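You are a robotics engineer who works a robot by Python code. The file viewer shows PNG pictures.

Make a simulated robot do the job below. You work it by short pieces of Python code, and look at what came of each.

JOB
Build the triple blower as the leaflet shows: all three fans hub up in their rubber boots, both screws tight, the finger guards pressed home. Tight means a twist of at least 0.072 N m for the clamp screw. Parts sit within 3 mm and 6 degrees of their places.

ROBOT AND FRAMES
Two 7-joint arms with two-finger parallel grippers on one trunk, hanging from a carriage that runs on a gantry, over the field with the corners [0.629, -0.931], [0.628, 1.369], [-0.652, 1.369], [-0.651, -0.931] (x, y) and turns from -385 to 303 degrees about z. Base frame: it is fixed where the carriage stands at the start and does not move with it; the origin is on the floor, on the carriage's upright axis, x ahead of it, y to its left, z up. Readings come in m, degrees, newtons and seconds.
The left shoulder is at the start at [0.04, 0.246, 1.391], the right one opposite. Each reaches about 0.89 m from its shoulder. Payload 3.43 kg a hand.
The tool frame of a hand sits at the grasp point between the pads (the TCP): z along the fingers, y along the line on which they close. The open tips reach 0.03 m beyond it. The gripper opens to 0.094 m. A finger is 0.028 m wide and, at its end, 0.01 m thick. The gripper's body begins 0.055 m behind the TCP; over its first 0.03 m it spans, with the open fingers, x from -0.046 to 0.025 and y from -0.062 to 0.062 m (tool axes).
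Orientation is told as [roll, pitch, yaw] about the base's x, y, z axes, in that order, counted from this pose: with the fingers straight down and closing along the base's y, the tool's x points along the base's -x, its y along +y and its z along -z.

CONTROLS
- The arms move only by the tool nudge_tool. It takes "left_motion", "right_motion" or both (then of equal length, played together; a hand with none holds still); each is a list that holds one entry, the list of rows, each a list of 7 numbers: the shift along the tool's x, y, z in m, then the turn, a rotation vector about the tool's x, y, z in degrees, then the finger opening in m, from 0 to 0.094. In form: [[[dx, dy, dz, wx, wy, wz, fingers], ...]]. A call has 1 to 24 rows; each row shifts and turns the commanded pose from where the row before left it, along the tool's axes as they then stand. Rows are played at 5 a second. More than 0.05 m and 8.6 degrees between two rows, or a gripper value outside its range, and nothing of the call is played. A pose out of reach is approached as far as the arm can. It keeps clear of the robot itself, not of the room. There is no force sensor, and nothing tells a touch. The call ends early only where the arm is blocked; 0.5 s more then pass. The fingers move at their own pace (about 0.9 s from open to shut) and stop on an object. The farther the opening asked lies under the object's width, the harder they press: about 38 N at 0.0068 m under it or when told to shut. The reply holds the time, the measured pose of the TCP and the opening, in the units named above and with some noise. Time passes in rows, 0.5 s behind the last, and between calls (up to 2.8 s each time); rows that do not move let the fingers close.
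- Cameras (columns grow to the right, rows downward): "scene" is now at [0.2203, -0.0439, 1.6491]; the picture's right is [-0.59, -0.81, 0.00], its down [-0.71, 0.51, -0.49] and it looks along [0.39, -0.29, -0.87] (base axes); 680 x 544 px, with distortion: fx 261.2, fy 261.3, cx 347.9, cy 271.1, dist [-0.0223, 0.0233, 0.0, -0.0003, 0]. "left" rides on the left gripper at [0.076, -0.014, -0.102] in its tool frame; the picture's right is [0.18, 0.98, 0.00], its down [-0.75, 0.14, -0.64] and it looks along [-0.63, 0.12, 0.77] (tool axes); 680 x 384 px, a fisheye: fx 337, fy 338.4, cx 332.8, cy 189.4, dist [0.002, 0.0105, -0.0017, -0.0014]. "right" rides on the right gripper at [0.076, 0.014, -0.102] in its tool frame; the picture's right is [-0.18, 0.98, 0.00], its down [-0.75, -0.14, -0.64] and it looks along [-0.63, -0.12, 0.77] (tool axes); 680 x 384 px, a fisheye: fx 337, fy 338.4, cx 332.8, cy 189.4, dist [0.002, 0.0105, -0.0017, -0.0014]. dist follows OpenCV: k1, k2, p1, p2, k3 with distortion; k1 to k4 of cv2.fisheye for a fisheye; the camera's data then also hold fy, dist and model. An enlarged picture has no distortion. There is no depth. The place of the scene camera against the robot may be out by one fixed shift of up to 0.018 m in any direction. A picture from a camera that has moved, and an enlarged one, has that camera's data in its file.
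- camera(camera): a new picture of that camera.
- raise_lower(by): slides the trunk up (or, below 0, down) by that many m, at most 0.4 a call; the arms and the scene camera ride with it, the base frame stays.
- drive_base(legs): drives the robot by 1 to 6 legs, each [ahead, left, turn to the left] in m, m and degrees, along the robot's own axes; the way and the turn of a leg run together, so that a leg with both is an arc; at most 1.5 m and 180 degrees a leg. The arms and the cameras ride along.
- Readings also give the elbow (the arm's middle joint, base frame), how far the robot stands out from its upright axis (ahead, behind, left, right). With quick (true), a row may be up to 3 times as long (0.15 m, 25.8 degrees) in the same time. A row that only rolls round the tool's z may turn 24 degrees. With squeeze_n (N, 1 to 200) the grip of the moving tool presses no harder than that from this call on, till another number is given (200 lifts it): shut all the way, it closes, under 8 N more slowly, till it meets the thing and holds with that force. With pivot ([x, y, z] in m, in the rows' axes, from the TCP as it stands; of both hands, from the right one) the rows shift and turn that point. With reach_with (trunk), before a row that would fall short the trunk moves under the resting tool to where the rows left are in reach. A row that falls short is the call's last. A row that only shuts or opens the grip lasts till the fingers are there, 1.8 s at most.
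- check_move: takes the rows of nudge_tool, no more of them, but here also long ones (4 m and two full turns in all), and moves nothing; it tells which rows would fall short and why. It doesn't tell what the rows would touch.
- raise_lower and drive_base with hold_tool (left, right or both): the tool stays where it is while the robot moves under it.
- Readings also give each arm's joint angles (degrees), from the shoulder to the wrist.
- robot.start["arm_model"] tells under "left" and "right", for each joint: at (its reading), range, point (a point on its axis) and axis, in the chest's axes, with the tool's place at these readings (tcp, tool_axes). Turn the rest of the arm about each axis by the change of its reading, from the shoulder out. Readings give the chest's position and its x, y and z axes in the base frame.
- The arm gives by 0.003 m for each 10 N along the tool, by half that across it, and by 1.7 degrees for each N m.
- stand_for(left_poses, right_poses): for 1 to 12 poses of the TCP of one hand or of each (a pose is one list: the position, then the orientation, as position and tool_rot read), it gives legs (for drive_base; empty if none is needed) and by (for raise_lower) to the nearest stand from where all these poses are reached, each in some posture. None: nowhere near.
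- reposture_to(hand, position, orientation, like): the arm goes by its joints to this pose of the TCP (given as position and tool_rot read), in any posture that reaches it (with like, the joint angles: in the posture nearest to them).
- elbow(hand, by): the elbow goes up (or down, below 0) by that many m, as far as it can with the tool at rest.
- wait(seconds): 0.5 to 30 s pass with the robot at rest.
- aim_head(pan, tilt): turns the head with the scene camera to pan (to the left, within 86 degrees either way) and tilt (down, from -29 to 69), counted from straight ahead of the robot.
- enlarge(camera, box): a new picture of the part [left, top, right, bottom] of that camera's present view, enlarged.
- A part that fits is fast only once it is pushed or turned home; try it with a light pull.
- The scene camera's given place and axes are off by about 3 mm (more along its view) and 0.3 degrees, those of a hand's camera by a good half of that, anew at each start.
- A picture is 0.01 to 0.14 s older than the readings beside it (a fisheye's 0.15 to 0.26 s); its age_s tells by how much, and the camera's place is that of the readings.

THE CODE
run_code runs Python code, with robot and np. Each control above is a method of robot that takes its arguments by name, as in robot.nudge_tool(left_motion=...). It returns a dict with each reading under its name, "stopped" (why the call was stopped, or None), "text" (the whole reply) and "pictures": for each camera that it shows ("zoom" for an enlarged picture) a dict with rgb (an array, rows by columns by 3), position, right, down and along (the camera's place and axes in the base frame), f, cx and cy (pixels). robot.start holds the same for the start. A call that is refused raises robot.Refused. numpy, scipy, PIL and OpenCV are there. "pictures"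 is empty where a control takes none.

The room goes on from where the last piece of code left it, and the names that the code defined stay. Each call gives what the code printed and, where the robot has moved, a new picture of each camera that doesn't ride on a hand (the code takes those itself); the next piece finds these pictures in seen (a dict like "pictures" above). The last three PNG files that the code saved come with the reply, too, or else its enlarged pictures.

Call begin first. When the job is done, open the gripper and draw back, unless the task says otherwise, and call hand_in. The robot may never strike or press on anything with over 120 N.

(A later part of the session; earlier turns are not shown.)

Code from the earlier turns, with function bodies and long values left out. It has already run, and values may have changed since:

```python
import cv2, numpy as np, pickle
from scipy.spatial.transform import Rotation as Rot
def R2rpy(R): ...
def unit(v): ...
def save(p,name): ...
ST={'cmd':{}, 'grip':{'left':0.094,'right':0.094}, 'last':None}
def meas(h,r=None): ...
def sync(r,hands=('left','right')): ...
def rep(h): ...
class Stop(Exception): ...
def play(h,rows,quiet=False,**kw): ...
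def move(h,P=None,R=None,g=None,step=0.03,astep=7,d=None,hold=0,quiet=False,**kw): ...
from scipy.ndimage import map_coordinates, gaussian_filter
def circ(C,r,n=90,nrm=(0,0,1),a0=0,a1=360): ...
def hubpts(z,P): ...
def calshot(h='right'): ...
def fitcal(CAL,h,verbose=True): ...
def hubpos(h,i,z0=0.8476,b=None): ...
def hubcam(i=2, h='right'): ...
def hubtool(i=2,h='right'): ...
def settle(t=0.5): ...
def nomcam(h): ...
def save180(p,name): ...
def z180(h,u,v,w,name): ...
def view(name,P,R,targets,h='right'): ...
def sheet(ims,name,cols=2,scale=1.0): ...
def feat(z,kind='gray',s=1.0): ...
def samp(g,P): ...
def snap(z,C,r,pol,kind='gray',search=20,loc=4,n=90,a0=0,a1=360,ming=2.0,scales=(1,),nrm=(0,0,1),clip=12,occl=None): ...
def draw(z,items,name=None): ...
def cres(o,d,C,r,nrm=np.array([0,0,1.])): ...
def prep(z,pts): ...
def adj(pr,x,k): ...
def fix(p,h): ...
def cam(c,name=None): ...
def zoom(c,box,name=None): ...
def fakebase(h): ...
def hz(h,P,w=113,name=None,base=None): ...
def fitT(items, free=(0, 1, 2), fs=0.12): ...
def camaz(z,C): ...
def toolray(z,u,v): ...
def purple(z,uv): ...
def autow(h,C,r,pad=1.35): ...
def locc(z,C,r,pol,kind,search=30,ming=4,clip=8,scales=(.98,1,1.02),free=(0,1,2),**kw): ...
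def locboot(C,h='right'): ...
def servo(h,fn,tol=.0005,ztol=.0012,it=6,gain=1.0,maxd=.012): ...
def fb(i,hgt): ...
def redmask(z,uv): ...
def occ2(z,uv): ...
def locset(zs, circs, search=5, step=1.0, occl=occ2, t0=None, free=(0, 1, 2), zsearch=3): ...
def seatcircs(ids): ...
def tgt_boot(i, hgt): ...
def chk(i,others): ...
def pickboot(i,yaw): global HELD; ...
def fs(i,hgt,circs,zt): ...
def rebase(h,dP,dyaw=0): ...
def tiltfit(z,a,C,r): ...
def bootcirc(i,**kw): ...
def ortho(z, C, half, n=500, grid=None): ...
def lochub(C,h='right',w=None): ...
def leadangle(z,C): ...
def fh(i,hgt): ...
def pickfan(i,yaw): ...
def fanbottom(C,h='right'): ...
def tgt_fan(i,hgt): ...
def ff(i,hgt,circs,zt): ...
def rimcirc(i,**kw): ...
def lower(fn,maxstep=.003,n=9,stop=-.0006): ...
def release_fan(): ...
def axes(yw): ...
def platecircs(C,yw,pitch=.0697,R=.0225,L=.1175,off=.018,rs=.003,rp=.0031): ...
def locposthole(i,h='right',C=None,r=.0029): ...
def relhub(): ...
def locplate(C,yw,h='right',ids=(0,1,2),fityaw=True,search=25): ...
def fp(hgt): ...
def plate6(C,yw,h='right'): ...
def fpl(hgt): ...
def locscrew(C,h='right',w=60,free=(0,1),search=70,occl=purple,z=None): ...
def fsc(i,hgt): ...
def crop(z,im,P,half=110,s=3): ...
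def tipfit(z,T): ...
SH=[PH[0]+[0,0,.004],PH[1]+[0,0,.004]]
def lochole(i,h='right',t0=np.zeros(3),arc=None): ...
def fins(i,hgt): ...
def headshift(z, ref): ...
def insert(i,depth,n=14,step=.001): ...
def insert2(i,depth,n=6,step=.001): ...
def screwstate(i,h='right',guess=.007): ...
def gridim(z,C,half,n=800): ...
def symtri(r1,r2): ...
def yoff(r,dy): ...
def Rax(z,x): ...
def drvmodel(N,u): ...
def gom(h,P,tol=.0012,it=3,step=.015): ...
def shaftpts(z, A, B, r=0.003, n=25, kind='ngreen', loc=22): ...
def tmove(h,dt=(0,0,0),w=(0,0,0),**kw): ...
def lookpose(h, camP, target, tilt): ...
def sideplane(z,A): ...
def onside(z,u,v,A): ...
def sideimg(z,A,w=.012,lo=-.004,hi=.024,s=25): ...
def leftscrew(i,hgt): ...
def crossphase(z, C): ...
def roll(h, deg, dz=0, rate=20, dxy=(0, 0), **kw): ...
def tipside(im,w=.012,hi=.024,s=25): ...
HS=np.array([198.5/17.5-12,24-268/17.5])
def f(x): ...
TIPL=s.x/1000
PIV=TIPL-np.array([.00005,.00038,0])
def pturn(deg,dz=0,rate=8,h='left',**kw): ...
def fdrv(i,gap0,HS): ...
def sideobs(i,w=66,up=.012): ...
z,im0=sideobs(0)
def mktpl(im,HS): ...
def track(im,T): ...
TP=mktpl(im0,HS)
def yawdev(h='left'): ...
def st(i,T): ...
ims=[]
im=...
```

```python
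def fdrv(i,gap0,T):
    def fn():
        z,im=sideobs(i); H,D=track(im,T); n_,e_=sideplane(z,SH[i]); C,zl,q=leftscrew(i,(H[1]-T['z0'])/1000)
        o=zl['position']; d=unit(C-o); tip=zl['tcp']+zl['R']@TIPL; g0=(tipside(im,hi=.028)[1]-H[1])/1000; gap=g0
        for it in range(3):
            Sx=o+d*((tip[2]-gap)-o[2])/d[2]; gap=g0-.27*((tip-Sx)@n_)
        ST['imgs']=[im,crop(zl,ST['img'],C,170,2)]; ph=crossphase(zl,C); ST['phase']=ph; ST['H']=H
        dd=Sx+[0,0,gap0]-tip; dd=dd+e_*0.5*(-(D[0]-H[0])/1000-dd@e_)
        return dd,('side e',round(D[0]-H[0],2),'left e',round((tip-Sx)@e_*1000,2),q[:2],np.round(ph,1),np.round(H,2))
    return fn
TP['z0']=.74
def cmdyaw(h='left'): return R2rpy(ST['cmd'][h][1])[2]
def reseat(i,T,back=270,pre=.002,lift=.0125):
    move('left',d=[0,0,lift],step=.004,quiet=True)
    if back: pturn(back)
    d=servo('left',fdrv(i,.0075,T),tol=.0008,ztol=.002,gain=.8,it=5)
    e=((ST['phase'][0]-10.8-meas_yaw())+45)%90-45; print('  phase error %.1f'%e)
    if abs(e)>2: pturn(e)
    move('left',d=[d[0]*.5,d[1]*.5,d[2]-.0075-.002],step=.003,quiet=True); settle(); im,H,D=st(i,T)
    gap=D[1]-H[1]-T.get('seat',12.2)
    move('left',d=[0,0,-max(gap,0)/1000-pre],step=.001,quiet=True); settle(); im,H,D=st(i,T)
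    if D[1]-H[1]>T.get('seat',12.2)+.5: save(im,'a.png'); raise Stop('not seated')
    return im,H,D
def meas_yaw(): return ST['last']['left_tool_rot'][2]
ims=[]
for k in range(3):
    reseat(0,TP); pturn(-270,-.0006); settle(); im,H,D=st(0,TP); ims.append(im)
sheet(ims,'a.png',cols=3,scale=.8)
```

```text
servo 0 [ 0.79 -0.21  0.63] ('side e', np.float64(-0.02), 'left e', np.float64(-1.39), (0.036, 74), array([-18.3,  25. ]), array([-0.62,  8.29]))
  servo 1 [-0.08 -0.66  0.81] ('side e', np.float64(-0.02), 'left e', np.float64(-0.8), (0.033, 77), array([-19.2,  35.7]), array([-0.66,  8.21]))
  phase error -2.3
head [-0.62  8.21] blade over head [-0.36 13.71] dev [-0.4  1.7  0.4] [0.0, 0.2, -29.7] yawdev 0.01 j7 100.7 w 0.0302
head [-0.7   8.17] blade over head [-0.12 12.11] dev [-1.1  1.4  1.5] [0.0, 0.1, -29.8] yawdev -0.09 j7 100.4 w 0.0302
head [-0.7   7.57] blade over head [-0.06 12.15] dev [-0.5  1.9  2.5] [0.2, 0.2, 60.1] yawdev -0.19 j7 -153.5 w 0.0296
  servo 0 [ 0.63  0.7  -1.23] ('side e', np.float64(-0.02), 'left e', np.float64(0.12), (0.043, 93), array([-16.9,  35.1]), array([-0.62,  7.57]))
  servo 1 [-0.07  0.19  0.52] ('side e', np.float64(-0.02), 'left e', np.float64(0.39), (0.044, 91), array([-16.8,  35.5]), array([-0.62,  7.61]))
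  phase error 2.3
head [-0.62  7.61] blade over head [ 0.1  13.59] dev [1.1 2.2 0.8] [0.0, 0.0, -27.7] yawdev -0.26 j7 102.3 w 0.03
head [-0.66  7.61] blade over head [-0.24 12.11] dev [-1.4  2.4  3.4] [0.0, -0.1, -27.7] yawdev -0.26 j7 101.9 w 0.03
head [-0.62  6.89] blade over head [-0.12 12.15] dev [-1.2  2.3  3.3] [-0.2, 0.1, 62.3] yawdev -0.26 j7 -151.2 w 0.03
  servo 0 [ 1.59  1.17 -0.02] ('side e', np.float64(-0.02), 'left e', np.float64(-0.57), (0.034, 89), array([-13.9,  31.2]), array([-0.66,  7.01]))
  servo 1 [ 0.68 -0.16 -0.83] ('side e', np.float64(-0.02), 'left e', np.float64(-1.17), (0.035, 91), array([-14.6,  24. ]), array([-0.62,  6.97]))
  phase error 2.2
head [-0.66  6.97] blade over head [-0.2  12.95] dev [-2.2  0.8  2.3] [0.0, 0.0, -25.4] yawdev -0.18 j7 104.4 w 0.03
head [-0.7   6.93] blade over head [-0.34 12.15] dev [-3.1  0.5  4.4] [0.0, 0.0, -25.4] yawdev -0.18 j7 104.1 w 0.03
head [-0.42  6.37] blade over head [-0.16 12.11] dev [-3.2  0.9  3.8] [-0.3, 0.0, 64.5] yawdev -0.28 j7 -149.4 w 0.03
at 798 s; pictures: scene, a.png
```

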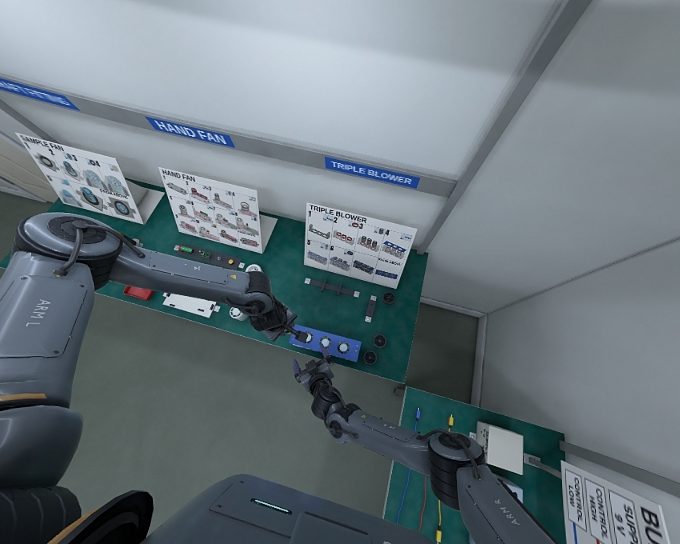

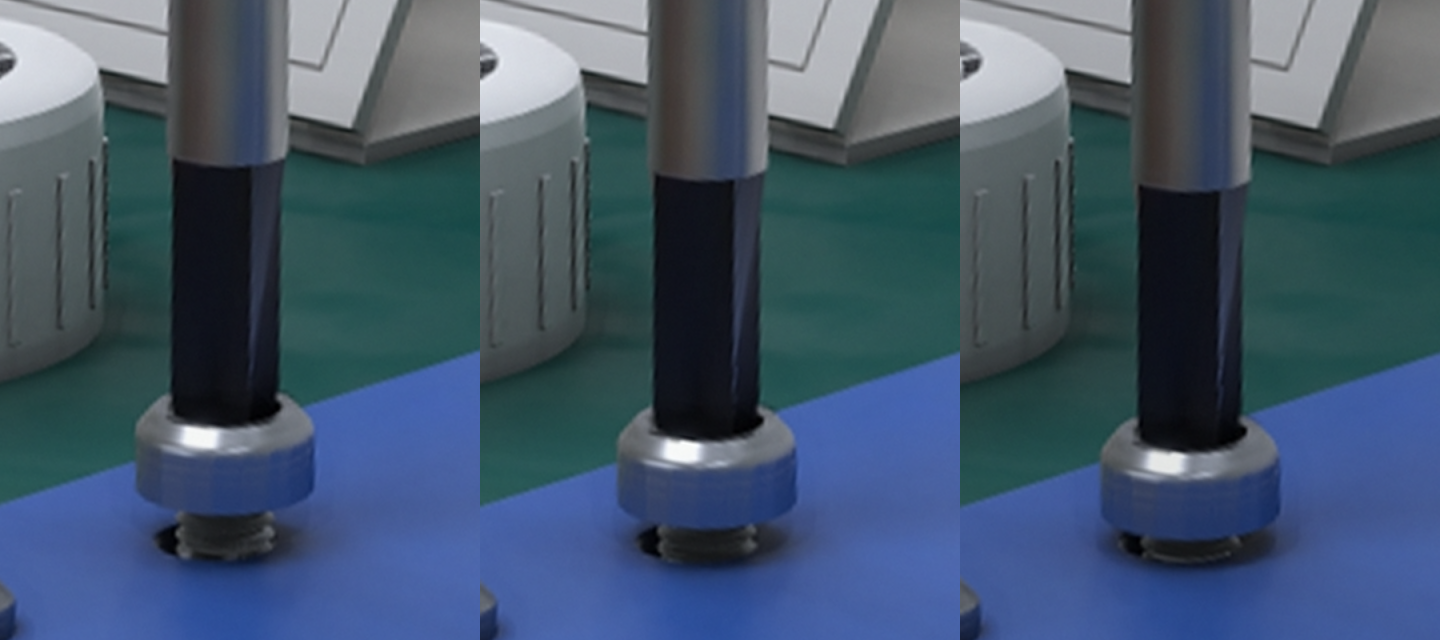

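```python
def fdrv(i,gap0,T):
    def fn():
        z,im=sideobs(i); H,D=track(im,T); t=tipside(im,hi=.028); n_,e_=sideplane(z,SH[i]); C,zl,q=leftscrew(i,(H[1]-T['z0'])/1000)
        o=zl['position']; d=unit(C-o); tip=zl['tcp']+zl['R']@TIPL; g0=(t[1]-H[1])/1000; gap=g0
        for it in range(3):
            Sx=o+d*((tip[2]-gap)-o[2])/d[2]; gap=g0-.27*((tip-Sx)@n_)
        ST['imgs']=[im,crop(zl,draw(zl,[np.array([tip+[0,0,k*.003] for k in range(6)])]),C,110,3)]; ph=crossphase(zl,C); ST['phase']=ph; ST['H']=H
        dd=Sx+[0,0,gap0]-tip; dd=dd+e_*0.7*(-(t[0]-H[0])/1000-dd@e_)
        return dd,('side e',round(t[0]-H[0],2),'left e',round((tip-Sx)@e_*1000,2),q[:2],np.round(ph,1),np.round(H,2))
    return fn
reseat(0,TP); iml=ST['imgs']; pturn(-270,-.0006); settle(); im,H,D=st(0,TP)
sheet(iml+[im],'a.png',cols=3,scale=.8)
```

```text
servo 0 [ 0.95 -0.84  0.33] ('side e', np.float64(-1.36), 'left e', np.float64(-1.03), (0.055, 82), array([-15.7,  26.8]), array([-0.66,  6.41]))
  servo 1 [-0.41 -0.17 -0.5 ] ('side e', np.float64(0.06), 'left e', np.float64(0.42), (0.035, 91), array([-12.4,  35.2]), array([-0.62,  6.37]))
  phase error 2.3
head [-0.66  6.41] blade over head [-0.88 13.83] dev [-4.5  2.5  3.2] [0.1, 0.0, -23.0] yawdev -0.10 j7 107.0 w 0.03
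head [-0.74  6.41] blade over head [-0.7  12.11] dev [-2.1  1.8  4.5] [-0.1, 0.3, -23.1] yawdev -0.20 j7 106.6 w 0.03
head [-0.54  5.21] blade over head [-0.56 12.19] dev [-3.2  3.   4.8] [0.2, 0.1, 67.0] yawdev -0.10 j7 -146.8 w 0.03
at 820 s; pictures: scene, a.png
```

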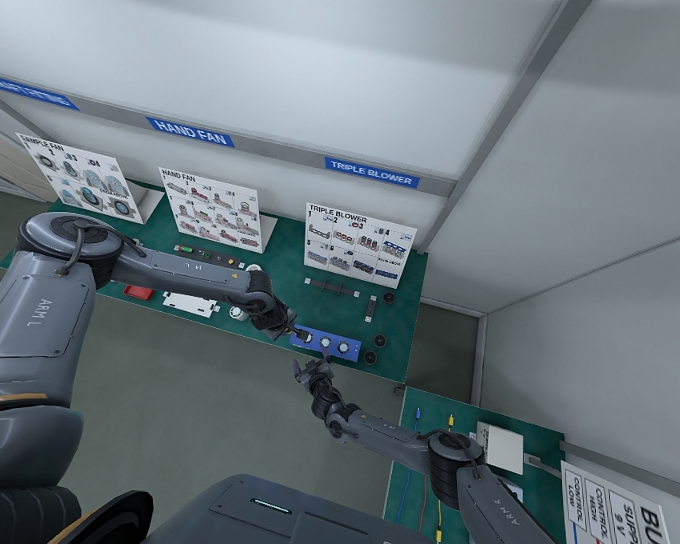

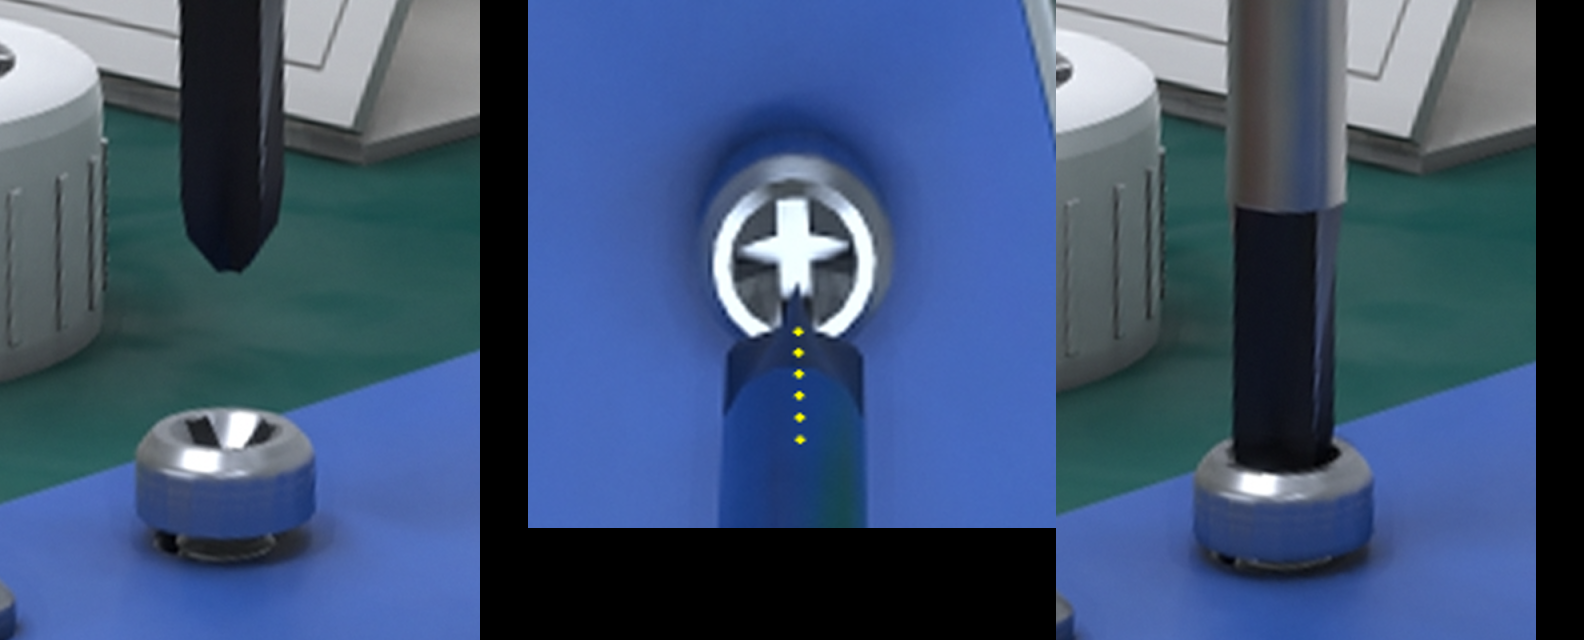

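```python
def plateref(im):
    g=im.astype(float); bl=(g[...,2]-g[...,1]>35); out=[]
    for c in (list(range(10,60,5))+list(range(540,590,5))):
        col=gaussian_filter(bl[:,c].astype(float),2); k=np.where(col[300:]>.5)[0]; out.append(300+k[0])
    return np.mean(out)/25
_track=track
def track(im,T):
    H,D=_track(im,T); T['shift']=plateref(im)-T['pref']; return H,D
TP['pref']=plateref(im0)
def st(i,T,quiet=False):
    z,im=sideobs(i); H,D=track(im,T); ST['under']=H[1]+T['shift']-T['z0']-4.0
    print('gap under head %.2f'%ST['under'],'e %.2f'%H[0],'blade over head',np.round(D-H,2),'dev',np.round((meas('left')[0]-ST['cmd']['left'][0])*1000,1),ST['last']['left_tool_rot'],'yawdev %.2f'%yawdev(),'j7',ST['last']['left_joint angles'][6],'w',ST['last']['left_grip_width']); return im,H,D
st(0,TP)
reseat(0,TP); pturn(-180,-.0004); settle(); im,H,D=st(0,TP)
if ST['under']>.4: pturn(-90,-.0002); settle(); im,H,D=st(0,TP)
save(im,'a.png')
```

```text
gap under head 1.09 e -0.54 blade over head [-0.56 12.19] dev [-3.2  3.   4.8] [0.2, 0.1, 67.0] yawdev -0.10 j7 -146.8 w 0.03
Traceback (most recent call last):
  File "code111", line 15, in <module>
    reseat(0,TP); pturn(-180,-.0004); settle(); im,H,D=st(0,TP)
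    ~~~~~~^^^^^^
  File "code109", line 17, in reseat
    d=servo('left',fdrv(i,.0075,T),tol=.0008,ztol=.002,gain=.8,it=5)
  File "code110", line 4, in fn
    z,im=sideobs(i); H,D=track(im,T); t=tipside(im,hi=.028); n_,e_=sideplane(z,SH[i]); C,zl,q=leftscrew(i,(H[1]-T['z0'])/1000)
                                        ~~~~~~~^^^^^^^^^^^^
  File "code105", line 5, in tipside
    k=max(ks,key=lambda k:st[k,4]); m=lab==k; rows=np.where(m.any(1))[0]; bot=rows.max(); r0=max(0,bot-int(2.6*s)); r1=max(r0+3,bot-int(1.2*s))
ValueError: max() iterable argument is empty
at 830 s; pictures: scene, 1943_zoom.png, 1948_zoom.png
```

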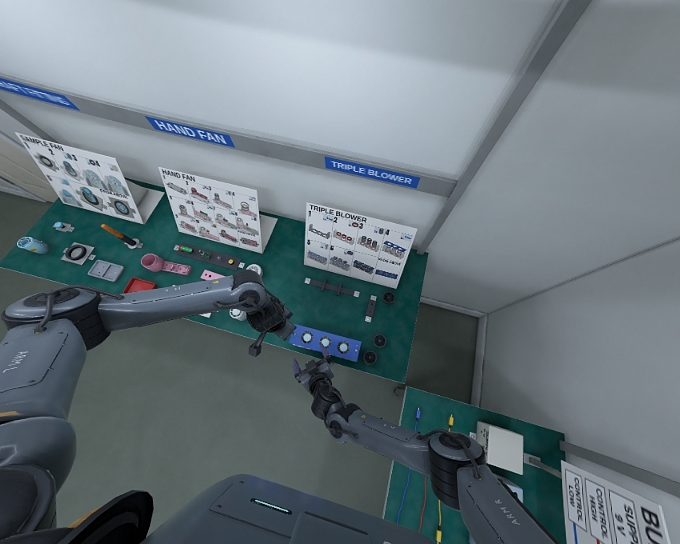

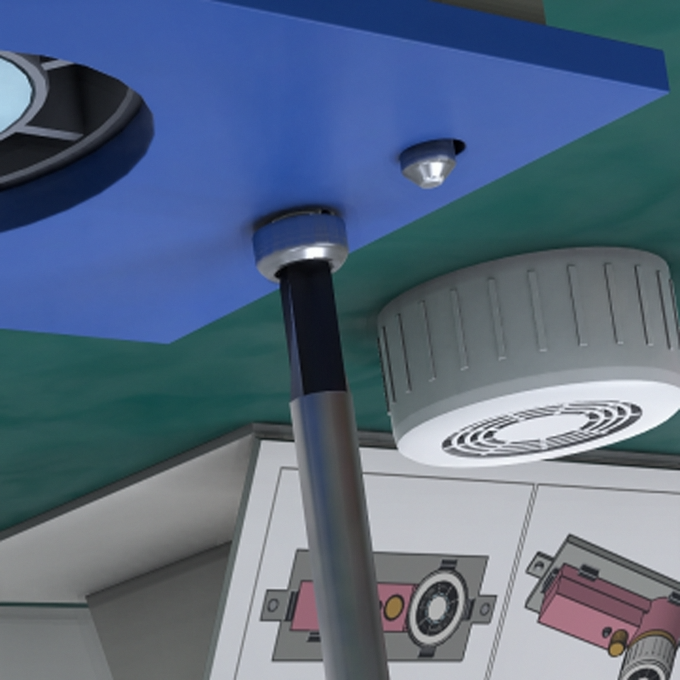

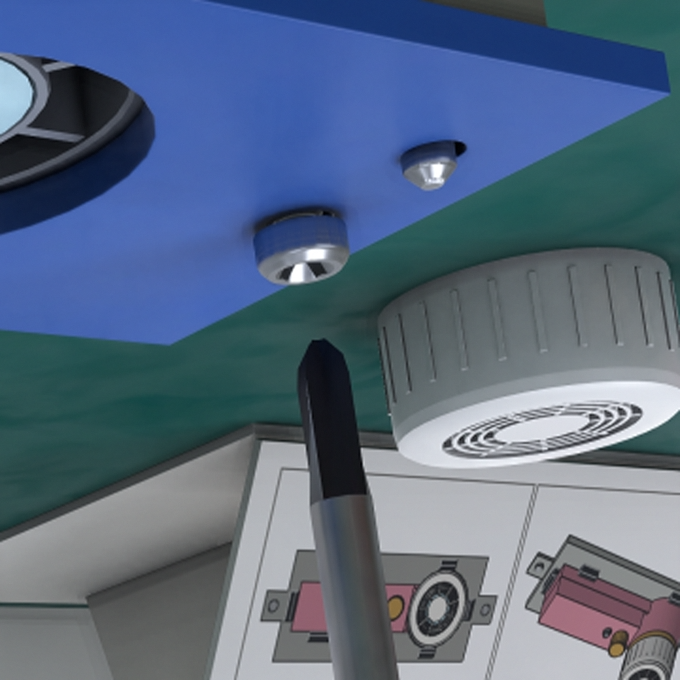

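```python
def tipside(im,w=.012,hi=.028,s=25):
    g=im.astype(float); dark=(g.max(2)<42)&(g[...,1]<g[...,2]+6); dark=cv2.morphologyEx(dark.astype(np.uint8),cv2.MORPH_OPEN,np.ones((5,5),np.uint8))
    n,lab,st_,_=cv2.connectedComponentsWithStats(dark); ks=[k for k in range(1,n) if st_[k,1]<300 and st_[k,4]>1500]
    k=max(ks,key=lambda k:st_[k,4]); m=lab==k; rows=np.where(m.any(1))[0]; bot=rows.max(); r0=max(0,bot-int(2.6*s)); r1=max(r0+3,bot-int(1.2*s))
    cx=np.mean([(np.where(m[r_])[0].min()+np.where(m[r_])[0].max())/2 for r_ in range(r0,r1)]); return np.array([cx/s-w*1000,hi*1000-bot/s])
reseat(0,TP,back=0,lift=0); pturn(-180,-.0004); settle(); im,H,D=st(0,TP)
if ST['under']>.4: pturn(-90,-.0002); settle(); im,H,D=st(0,TP)
save(im,'a.png')
```

```text
servo 0 [1.47 0.86 0.1 ] ('side e', np.float64(-0.45), 'left e', np.float64(-0.39), (0.033, 87), array([-10.2,  33.1]), array([-0.62,  5.37]))
  servo 1 [ 0.16 -0.11 -0.42] ('side e', np.float64(-0.22), 'left e', np.float64(-0.13), (0.034, 84), array([-8.6, 31.6]), array([-0.58,  5.29]))
  phase error 3.6
gap under head 1.06 e -0.62 blade over head [-0.36 13.95] dev [-3.   1.3  3.6] [-0.1, 0.0, -19.5] yawdev -0.23 j7 109.8 w 0.03
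gap under head 1.08 e -0.74 blade over head [-0.46 12.19] dev [-2.   1.6  5.6] [-0.3, 0.2, -19.6] yawdev -0.33 j7 110.1 w 0.03
gap under head 0.69 e -0.70 blade over head [-0.38 12.27] dev [-3.8  0.1  6. ] [0.2, 0.0, 160.5] yawdev -0.23 j7 -59.3 w 0.03
gap under head 0.46 e -0.62 blade over head [-0.28 12.23] dev [-2.7  0.7  5.7] [0.1, 0.0, 70.3] yawdev -0.43 j7 -143.1 w 0.03
at 844 s; pictures: scene, a.png
```

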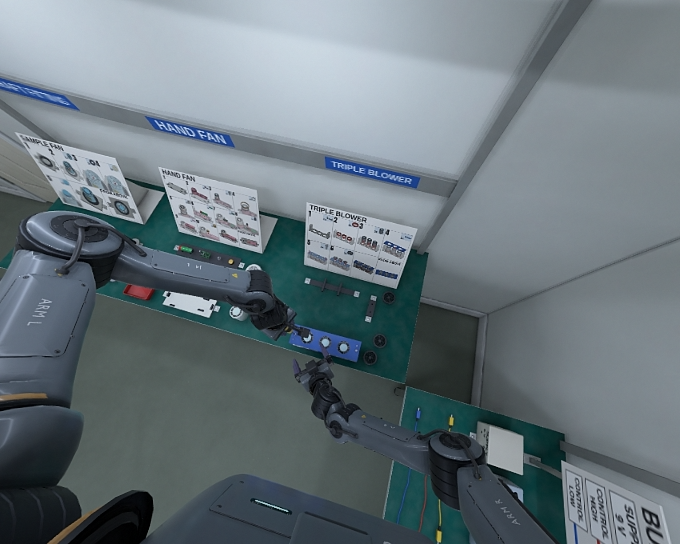

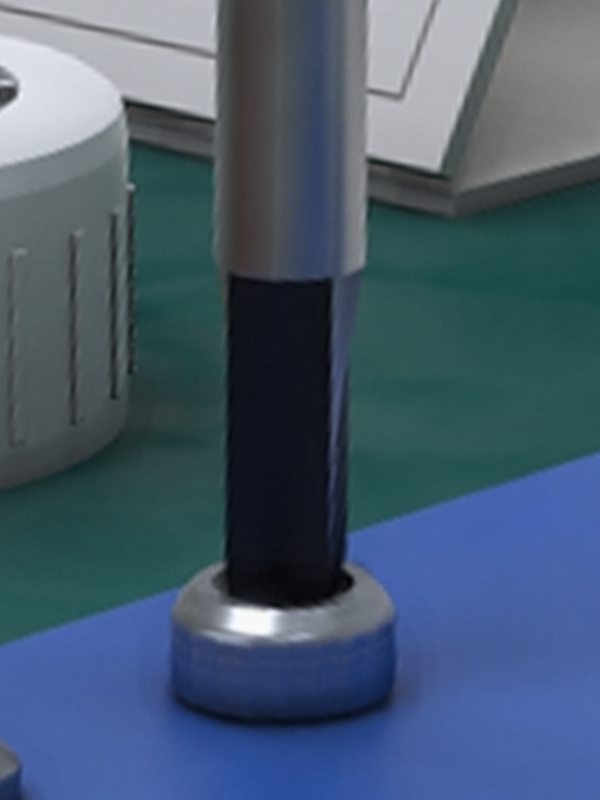

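```python
import inspect,os
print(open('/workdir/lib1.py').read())
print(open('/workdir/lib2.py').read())
im,H,D=st(0,TP); save(im,'a.png')
```

```text
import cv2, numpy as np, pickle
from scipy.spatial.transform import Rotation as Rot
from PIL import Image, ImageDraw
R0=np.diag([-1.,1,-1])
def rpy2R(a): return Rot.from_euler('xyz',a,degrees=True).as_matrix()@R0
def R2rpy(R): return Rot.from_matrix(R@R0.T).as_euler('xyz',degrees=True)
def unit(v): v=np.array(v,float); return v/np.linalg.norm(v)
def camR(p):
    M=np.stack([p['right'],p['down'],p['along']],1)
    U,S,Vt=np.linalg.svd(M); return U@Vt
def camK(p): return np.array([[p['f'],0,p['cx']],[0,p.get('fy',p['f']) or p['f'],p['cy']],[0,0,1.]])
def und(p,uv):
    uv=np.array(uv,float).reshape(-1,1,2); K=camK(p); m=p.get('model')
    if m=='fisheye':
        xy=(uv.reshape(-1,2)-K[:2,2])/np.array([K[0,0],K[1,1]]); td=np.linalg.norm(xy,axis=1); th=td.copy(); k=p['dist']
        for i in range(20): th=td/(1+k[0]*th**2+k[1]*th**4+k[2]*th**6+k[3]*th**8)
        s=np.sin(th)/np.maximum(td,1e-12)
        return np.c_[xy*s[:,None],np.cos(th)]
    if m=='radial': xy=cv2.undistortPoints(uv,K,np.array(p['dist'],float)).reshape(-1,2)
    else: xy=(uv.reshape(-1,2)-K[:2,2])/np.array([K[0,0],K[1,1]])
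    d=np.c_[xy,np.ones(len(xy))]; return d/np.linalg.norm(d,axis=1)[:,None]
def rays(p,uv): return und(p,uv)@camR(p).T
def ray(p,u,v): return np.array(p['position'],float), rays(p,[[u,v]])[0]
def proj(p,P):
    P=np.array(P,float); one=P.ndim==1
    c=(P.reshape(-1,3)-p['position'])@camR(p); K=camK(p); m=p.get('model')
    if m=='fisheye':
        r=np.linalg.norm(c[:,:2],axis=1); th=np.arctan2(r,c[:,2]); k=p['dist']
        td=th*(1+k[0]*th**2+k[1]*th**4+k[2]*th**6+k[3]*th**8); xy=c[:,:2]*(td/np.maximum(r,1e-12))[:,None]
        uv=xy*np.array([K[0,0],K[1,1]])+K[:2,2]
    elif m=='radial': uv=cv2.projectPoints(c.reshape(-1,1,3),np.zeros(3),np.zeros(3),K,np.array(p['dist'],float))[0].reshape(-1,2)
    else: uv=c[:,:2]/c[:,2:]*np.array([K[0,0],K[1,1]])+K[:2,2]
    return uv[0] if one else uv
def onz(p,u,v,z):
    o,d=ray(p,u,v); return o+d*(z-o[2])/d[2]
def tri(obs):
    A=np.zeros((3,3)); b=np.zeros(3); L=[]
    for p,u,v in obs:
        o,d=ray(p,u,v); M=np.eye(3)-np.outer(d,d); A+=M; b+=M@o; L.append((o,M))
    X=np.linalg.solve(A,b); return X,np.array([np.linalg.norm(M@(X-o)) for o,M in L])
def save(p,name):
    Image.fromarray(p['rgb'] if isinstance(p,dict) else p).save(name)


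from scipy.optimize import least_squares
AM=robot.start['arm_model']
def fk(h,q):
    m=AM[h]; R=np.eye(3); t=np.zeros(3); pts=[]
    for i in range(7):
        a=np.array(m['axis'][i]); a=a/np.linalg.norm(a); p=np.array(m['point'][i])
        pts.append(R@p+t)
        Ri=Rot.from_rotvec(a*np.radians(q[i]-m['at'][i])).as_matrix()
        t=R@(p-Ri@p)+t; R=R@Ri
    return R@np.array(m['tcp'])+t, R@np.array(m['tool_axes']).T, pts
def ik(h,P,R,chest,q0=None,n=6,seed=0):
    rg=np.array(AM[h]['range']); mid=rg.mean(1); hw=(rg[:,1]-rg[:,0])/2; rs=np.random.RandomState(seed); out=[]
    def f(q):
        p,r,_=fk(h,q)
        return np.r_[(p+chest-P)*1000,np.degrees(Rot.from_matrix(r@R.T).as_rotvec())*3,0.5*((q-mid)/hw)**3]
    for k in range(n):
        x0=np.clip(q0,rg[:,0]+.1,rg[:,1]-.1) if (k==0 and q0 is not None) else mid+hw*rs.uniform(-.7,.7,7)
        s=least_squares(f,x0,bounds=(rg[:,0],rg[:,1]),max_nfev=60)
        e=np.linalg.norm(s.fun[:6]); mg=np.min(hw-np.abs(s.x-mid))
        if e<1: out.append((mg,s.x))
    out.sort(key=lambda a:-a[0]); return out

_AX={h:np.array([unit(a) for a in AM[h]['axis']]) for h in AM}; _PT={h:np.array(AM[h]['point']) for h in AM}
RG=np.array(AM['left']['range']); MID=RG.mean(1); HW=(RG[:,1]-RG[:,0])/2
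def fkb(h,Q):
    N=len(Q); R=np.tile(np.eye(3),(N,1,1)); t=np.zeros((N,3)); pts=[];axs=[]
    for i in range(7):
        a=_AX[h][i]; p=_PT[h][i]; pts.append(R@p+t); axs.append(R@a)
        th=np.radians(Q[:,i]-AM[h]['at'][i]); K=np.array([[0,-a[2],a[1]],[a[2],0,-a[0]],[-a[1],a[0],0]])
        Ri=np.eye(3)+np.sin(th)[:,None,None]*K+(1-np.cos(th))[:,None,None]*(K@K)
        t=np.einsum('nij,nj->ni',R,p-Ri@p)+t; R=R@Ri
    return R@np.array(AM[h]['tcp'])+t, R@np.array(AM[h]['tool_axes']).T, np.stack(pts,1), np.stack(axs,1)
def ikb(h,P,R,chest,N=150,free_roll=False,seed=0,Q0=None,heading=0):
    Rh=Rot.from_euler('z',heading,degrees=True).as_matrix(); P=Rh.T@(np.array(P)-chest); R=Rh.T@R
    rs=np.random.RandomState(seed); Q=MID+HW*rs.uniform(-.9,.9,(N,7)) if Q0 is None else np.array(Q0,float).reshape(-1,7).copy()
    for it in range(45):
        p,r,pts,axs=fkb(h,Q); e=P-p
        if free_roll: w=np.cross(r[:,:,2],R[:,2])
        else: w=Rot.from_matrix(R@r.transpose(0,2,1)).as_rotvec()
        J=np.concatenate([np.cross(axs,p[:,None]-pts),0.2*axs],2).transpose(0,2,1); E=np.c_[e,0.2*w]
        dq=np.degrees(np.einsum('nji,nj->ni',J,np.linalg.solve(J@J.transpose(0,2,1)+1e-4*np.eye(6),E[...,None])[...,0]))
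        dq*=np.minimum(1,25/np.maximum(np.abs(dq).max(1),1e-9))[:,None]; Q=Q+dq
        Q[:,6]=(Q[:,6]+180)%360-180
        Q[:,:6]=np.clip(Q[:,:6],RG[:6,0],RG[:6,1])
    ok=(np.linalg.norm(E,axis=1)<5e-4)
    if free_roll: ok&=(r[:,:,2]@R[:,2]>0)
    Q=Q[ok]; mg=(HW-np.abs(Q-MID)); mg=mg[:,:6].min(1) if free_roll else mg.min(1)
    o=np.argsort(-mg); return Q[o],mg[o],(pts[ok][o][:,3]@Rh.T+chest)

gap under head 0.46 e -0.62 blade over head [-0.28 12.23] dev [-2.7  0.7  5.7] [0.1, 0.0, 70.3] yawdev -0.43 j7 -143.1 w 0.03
at 844 s; pictures: a.png
```

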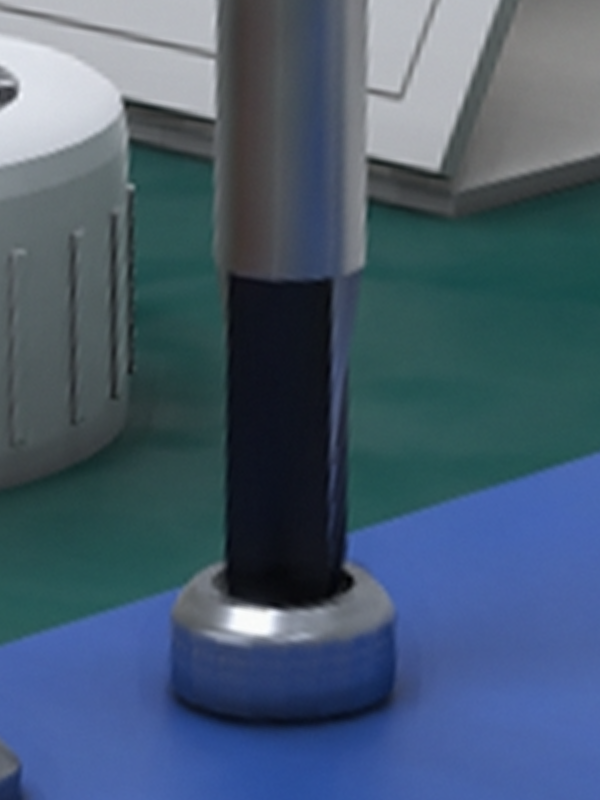

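```python
im0,H,D=reseat(0,TP)
ims=[im0]
for k in range(3):
    pturn(-40,dz=-40/360*.0008); settle(); im,H,D=st(0,TP); ims.append(im)
sheet(ims,'a.png',4,.68)
```

```text
servo 0 [ 1.14 -1.68 -0.15] ('side e', np.float64(-2.45), 'left e', np.float64(-0.94), (0.041, 90), array([-8.3, 30.4]), array([-0.42,  4.65]))
  servo 1 [-0.54  0.17 -0.94] ('side e', np.float64(0.05), 'left e', np.float64(1.55), (0.04, 94), array([-7.8, 31.7]), array([-0.62,  4.73]))
  phase error 1.0
gap under head 0.52 e -0.46 blade over head [-0.62 12.11] dev [-3.6  1.   4.6] [0.1, -0.1, -19.7] yawdev -0.43 j7 109.6 w 0.0299
gap under head 0.44 e -0.66 blade over head [-0.62 12.11] dev [-3.3  0.9  6.6] [0.0, 0.0, -19.9] yawdev -0.63 j7 109.7 w 0.0299
gap under head 0.37 e -0.62 blade over head [-0.18 12.15] dev [-5.   1.5  5.4] [-0.3, 0.0, -59.4] yawdev -0.13 j7 72.2 w 0.0299
gap under head 0.32 e -0.62 blade over head [-0.08 12.23] dev [-3.6  0.6  5.8] [-0.4, 0.2, -99.4] yawdev -0.13 j7 34.7 w 0.0299
gap under head 0.20 e -0.54 blade over head [-0.08 12.27] dev [-4.6  2.4  5.6] [-0.2, 0.0, -139.2] yawdev 0.07 j7 -3.3 w 0.0299
at 863 s; pictures: scene, a.png
```

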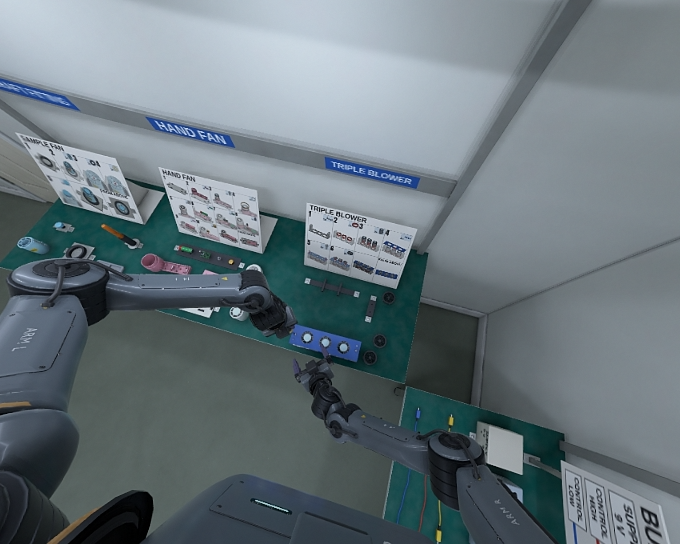

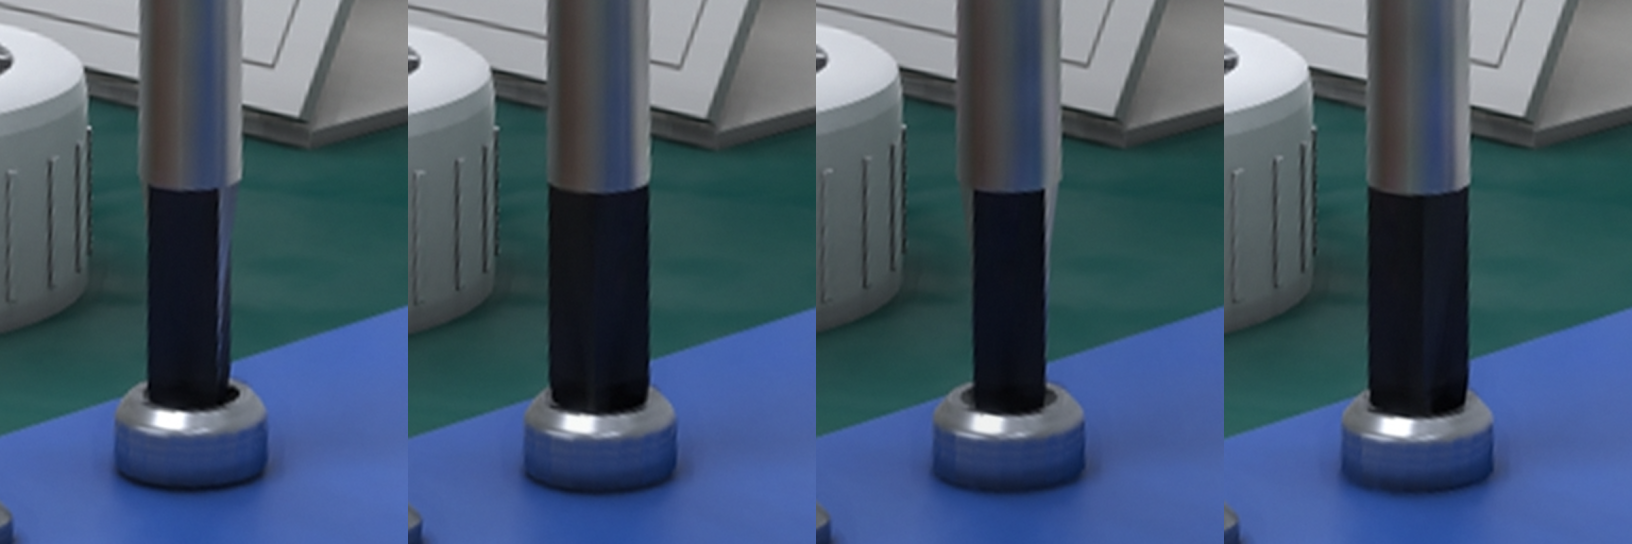

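```python
def ydev(n=5):
    v=[];j=[]
    for k in range(n):
        r=robot.wait(seconds=.5); sync(r) if False else None
        ST['last']=r
        v.append(yawdev()); j.append(r['left_joint angles'][6])
    return np.round(v,2),np.round(j,2)
print(ydev())
print(ST['last']['text'])
```

```text
(array([0.07, 0.07, 0.07, 0.07, 0.07]), array([-3.3, -3.3, -3.3, -3.3, -3.3]))
t: 865.6
left_position: [0.548, -0.22, 1.0465]
left_tool_rot: [-0.2, 0.0, -139.2]
left_grip_width: 0.0299
left_joint angles: [51.7, 48.3, -101.3, 103.0, -54.0, -32.7, -3.3]
left_elbow: [0.4657, 0.0156, 1.4619]
right_position: [0.4779, -0.316, 0.929]
right_tool_rot: [-0.1, -44.9, 45.0]
right_grip_width: 0.0942
right_joint angles: [16.1, 0.2, -107.5, 55.9, 28.9, -27.5, 47.8]
right_elbow: [0.3667, -0.6813, 1.2928]
trunk travel left (down, up): [-0.771, 0.01]
robot x, y, heading: [0.2419, -0.4635, 0.7]
stands out: [0.408, 0.094, 0.554, 0.311]
chest position: [0.2406, -0.466, 1.6193]
chest axes: [[0.9999, 0.0119, 0.0001], [-0.0119, 0.9999, 0.0001], [-0.0001, -0.0001, 1.0]]
head pan, tilt: [14.9, 68.7]
at 866 s; pictures: scene
```

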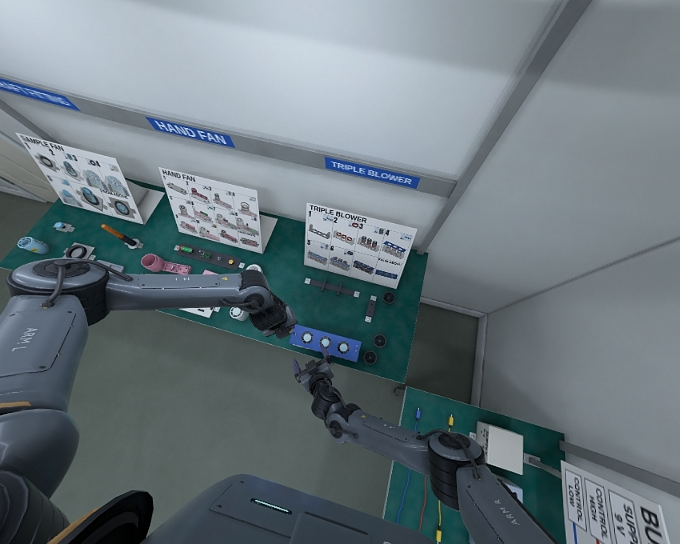

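```python
move('left',d=[0,0,-.0025],step=.001,quiet=True); settle(); im,H,D=st(0,TP); ims=[im]
y0=yawdev()
for k in range(5):
    pturn(-10,rate=5); settle(); im,H,D=st(0,TP); ims.append(im)
    if yawdev()>y0+.35 or D[1]-H[1]>12.7: print('stop'); break
sheet(ims,'a.png',3,.7)
```

```text
gap under head 0.28 e -0.26 blade over head [-0.06 12.27] dev [-3.  -0.1  9.1] [-0.6, 0.3, -139.3] yawdev -0.03 j7 -2.8 w 0.0299
gap under head 0.36 e 0.10 blade over head [-0.02 12.31] dev [-3.1  0.4  7.9] [-0.4, 0.0, -149.4] yawdev -0.13 j7 -11.9 w 0.0299
gap under head 0.17 e -0.46 blade over head [-0.08 12.31] dev [-3.2  0.5  7.9] [-0.4, -0.1, -159.4] yawdev -0.13 j7 -21.6 w 0.0299
gap under head 0.15 e -0.38 blade over head [-0.1  12.35] dev [-2.8  1.1  8.1] [-0.2, -0.3, -169.4] yawdev -0.13 j7 -31.3 w 0.0299
gap under head 0.16 e -0.54 blade over head [-0.08 12.27] dev [-3.9  2.5  7.3] [0.2, -0.1, -179.6] yawdev -0.33 j7 -41.1 w 0.0299
gap under head 0.17 e -0.18 blade over head [-0.08 12.31] dev [-3.   1.4  7.7] [0.0, 0.1, 170.4] yawdev -0.33 j7 -49.7 w 0.0299
at 873 s; pictures: scene, a.png
```

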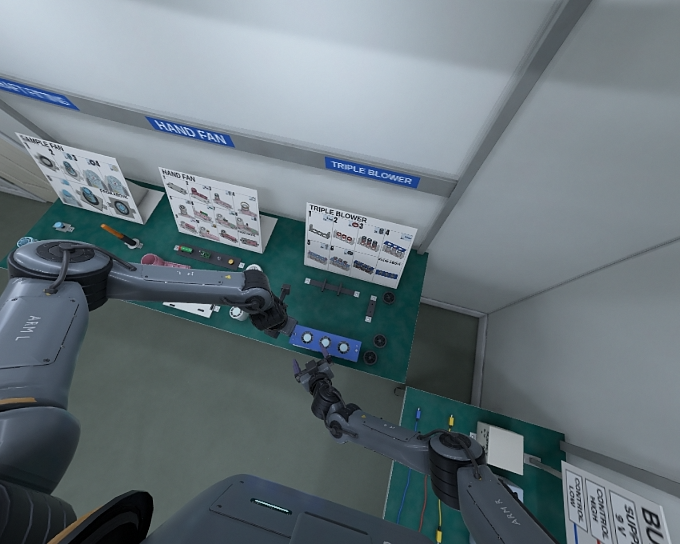

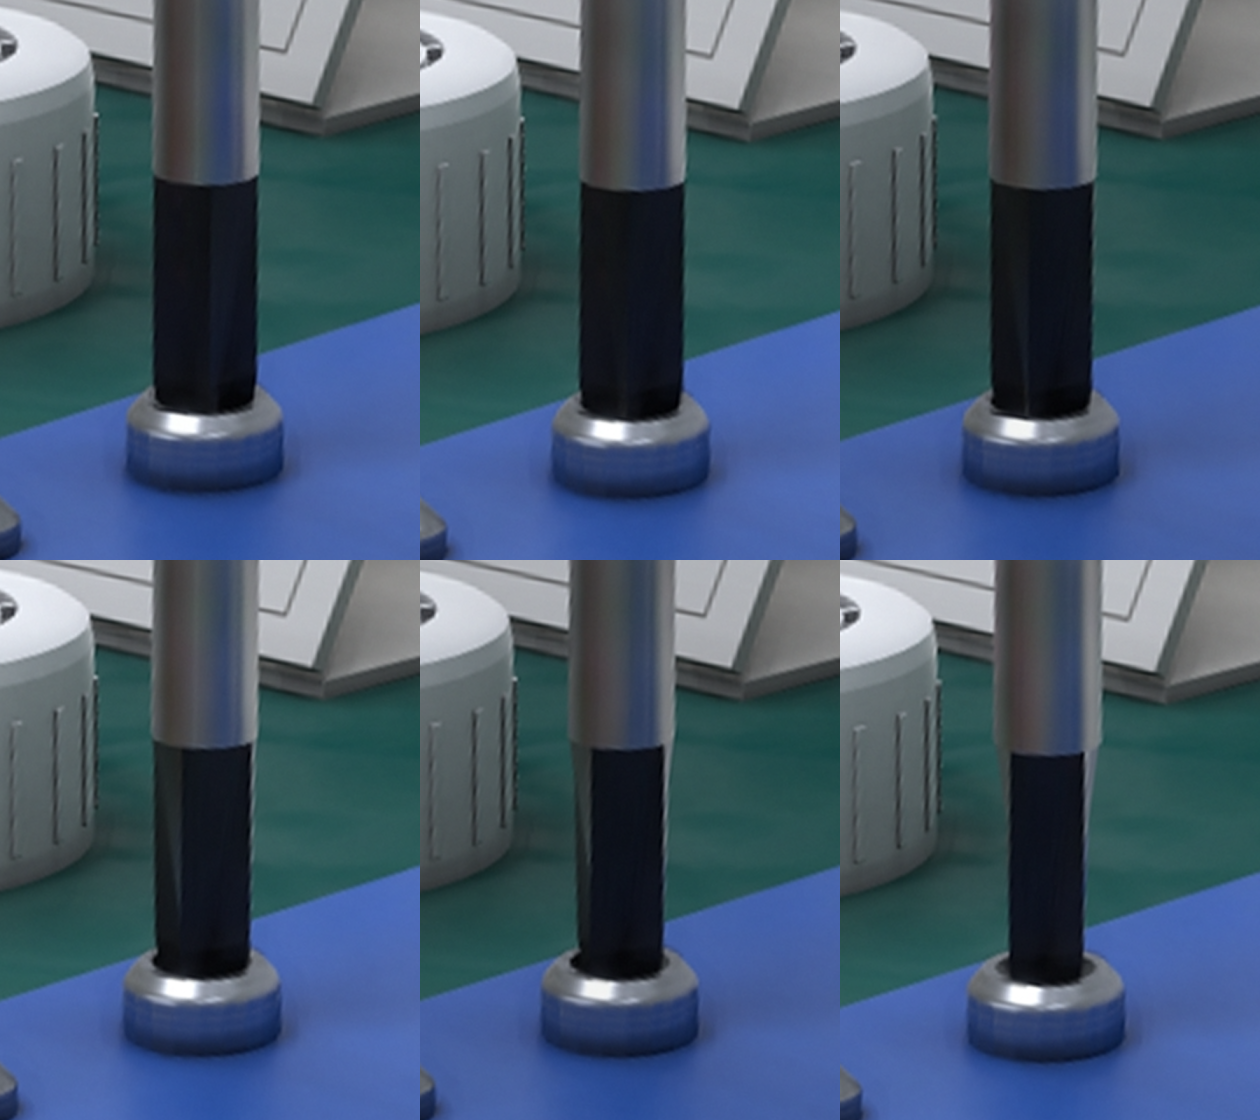

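```python
p=cam('left'); save(p,'a.png')
P,R=meas('left')
z=hz('left',P+R@np.array([0,0,.06]),150); save(z,'b.png')
z2=hz('left',P+R@TIPL,60); save(z2,'c.png')
```

```text
at 873 s; pictures: a.png, b.png, c.png
```

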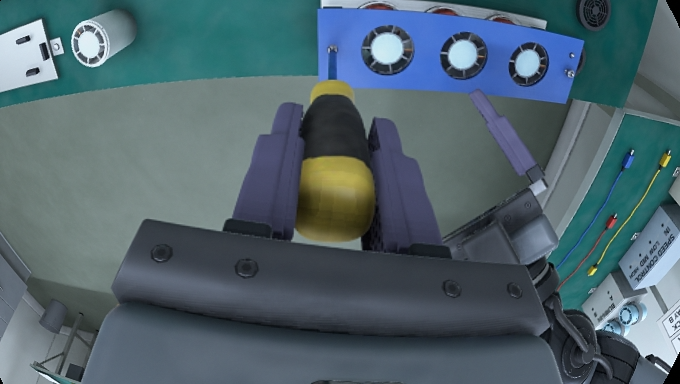

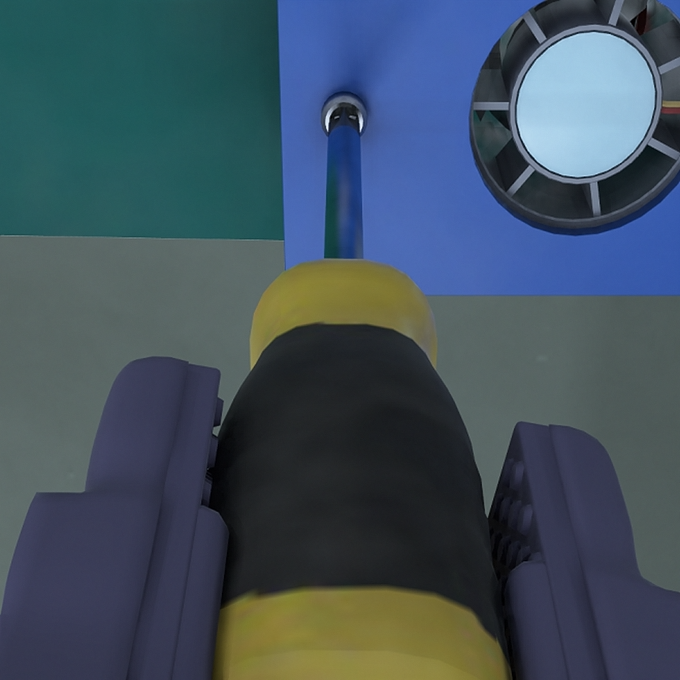

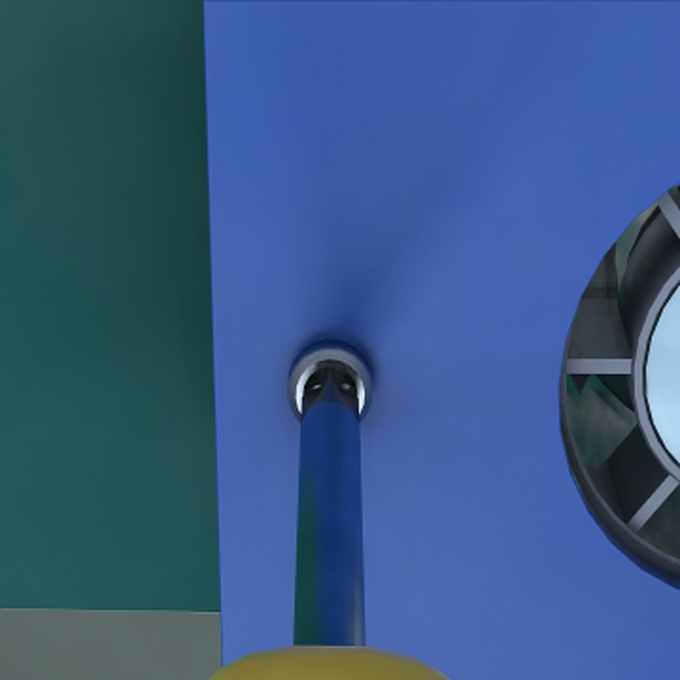

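```python
def hdlimg():
    r=robot.enlarge(camera='left',box=[295,140,375,180]); return r['pictures']['zoom']['rgb']
def hcurve(im):
    g=im.astype(float); y=g[...,0]-g[...,2]; y=gaussian_filter(y,1.0); out=np.full(im.shape[1],np.nan)
    for c in range(im.shape[1]):
        k=np.where(y[:,c]>35)[0]
        if len(k) and k[0]>1:
            k=k[0]; out[c]=k-(y[k,c]-35)/(y[k,c]-y[k-1,c])
    return out
HREF=hdlimg(); HC=hcurve(HREF); print(HREF.shape)
def twist(im):
    c=hcurve(im); x=np.arange(len(c)); m=np.isfinite(c)&np.isfinite(HC)&(x>200)&(x<520)
    a=np.polyfit(x[m]-360,(c-HC)[m],1); return np.degrees(np.arctan(a[0])),a[1]
save(HREF,'b.png')
ims=[];hs=[HREF]
for k in range(4):
    pturn(-10,rate=5); settle(); im,H,D=st(0,TP); ims.append(im); h_=hdlimg(); hs.append(h_); tw=twist(h_); print('    twist',np.round(tw,2))
    if yawdev()>.35 or D[1]-H[1]>12.7 or abs(tw[0])>1.5: print('stop'); break
sheet(ims,'a.png',4,.68); sheet(hs,'b.png',2,1)
```

```text
(680, 680, 3)
gap under head 0.23 e -0.22 blade over head [-0.34 12.31] dev [-2.7  0.8  7.6] [0.3, -0.2, 160.5] yawdev -0.23 j7 -59.1 w 0.0299
    twist [-0.12 -0.6 ]
gap under head 0.10 e -0.22 blade over head [-0.04 12.31] dev [-3.2  1.4  7.2] [0.4, 0.0, 150.4] yawdev -0.33 j7 -68.5 w 0.0299
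    twist [-0.1  -0.23]
gap under head 0.10 e -0.18 blade over head [-0.   12.31] dev [-3.6  0.4  7.8] [0.2, -0.1, 140.4] yawdev -0.33 j7 -77.5 w 0.0299
    twist [-0.09 -0.1 ]
gap under head 0.10 e -0.18 blade over head [ 0.08 12.27] dev [-3.6  0.8  7.9] [0.3, -0.3, 130.3] yawdev -0.43 j7 -86.7 w 0.0299
    twist [-0.13 -0.46]
at 879 s; pictures: scene, a.png
```

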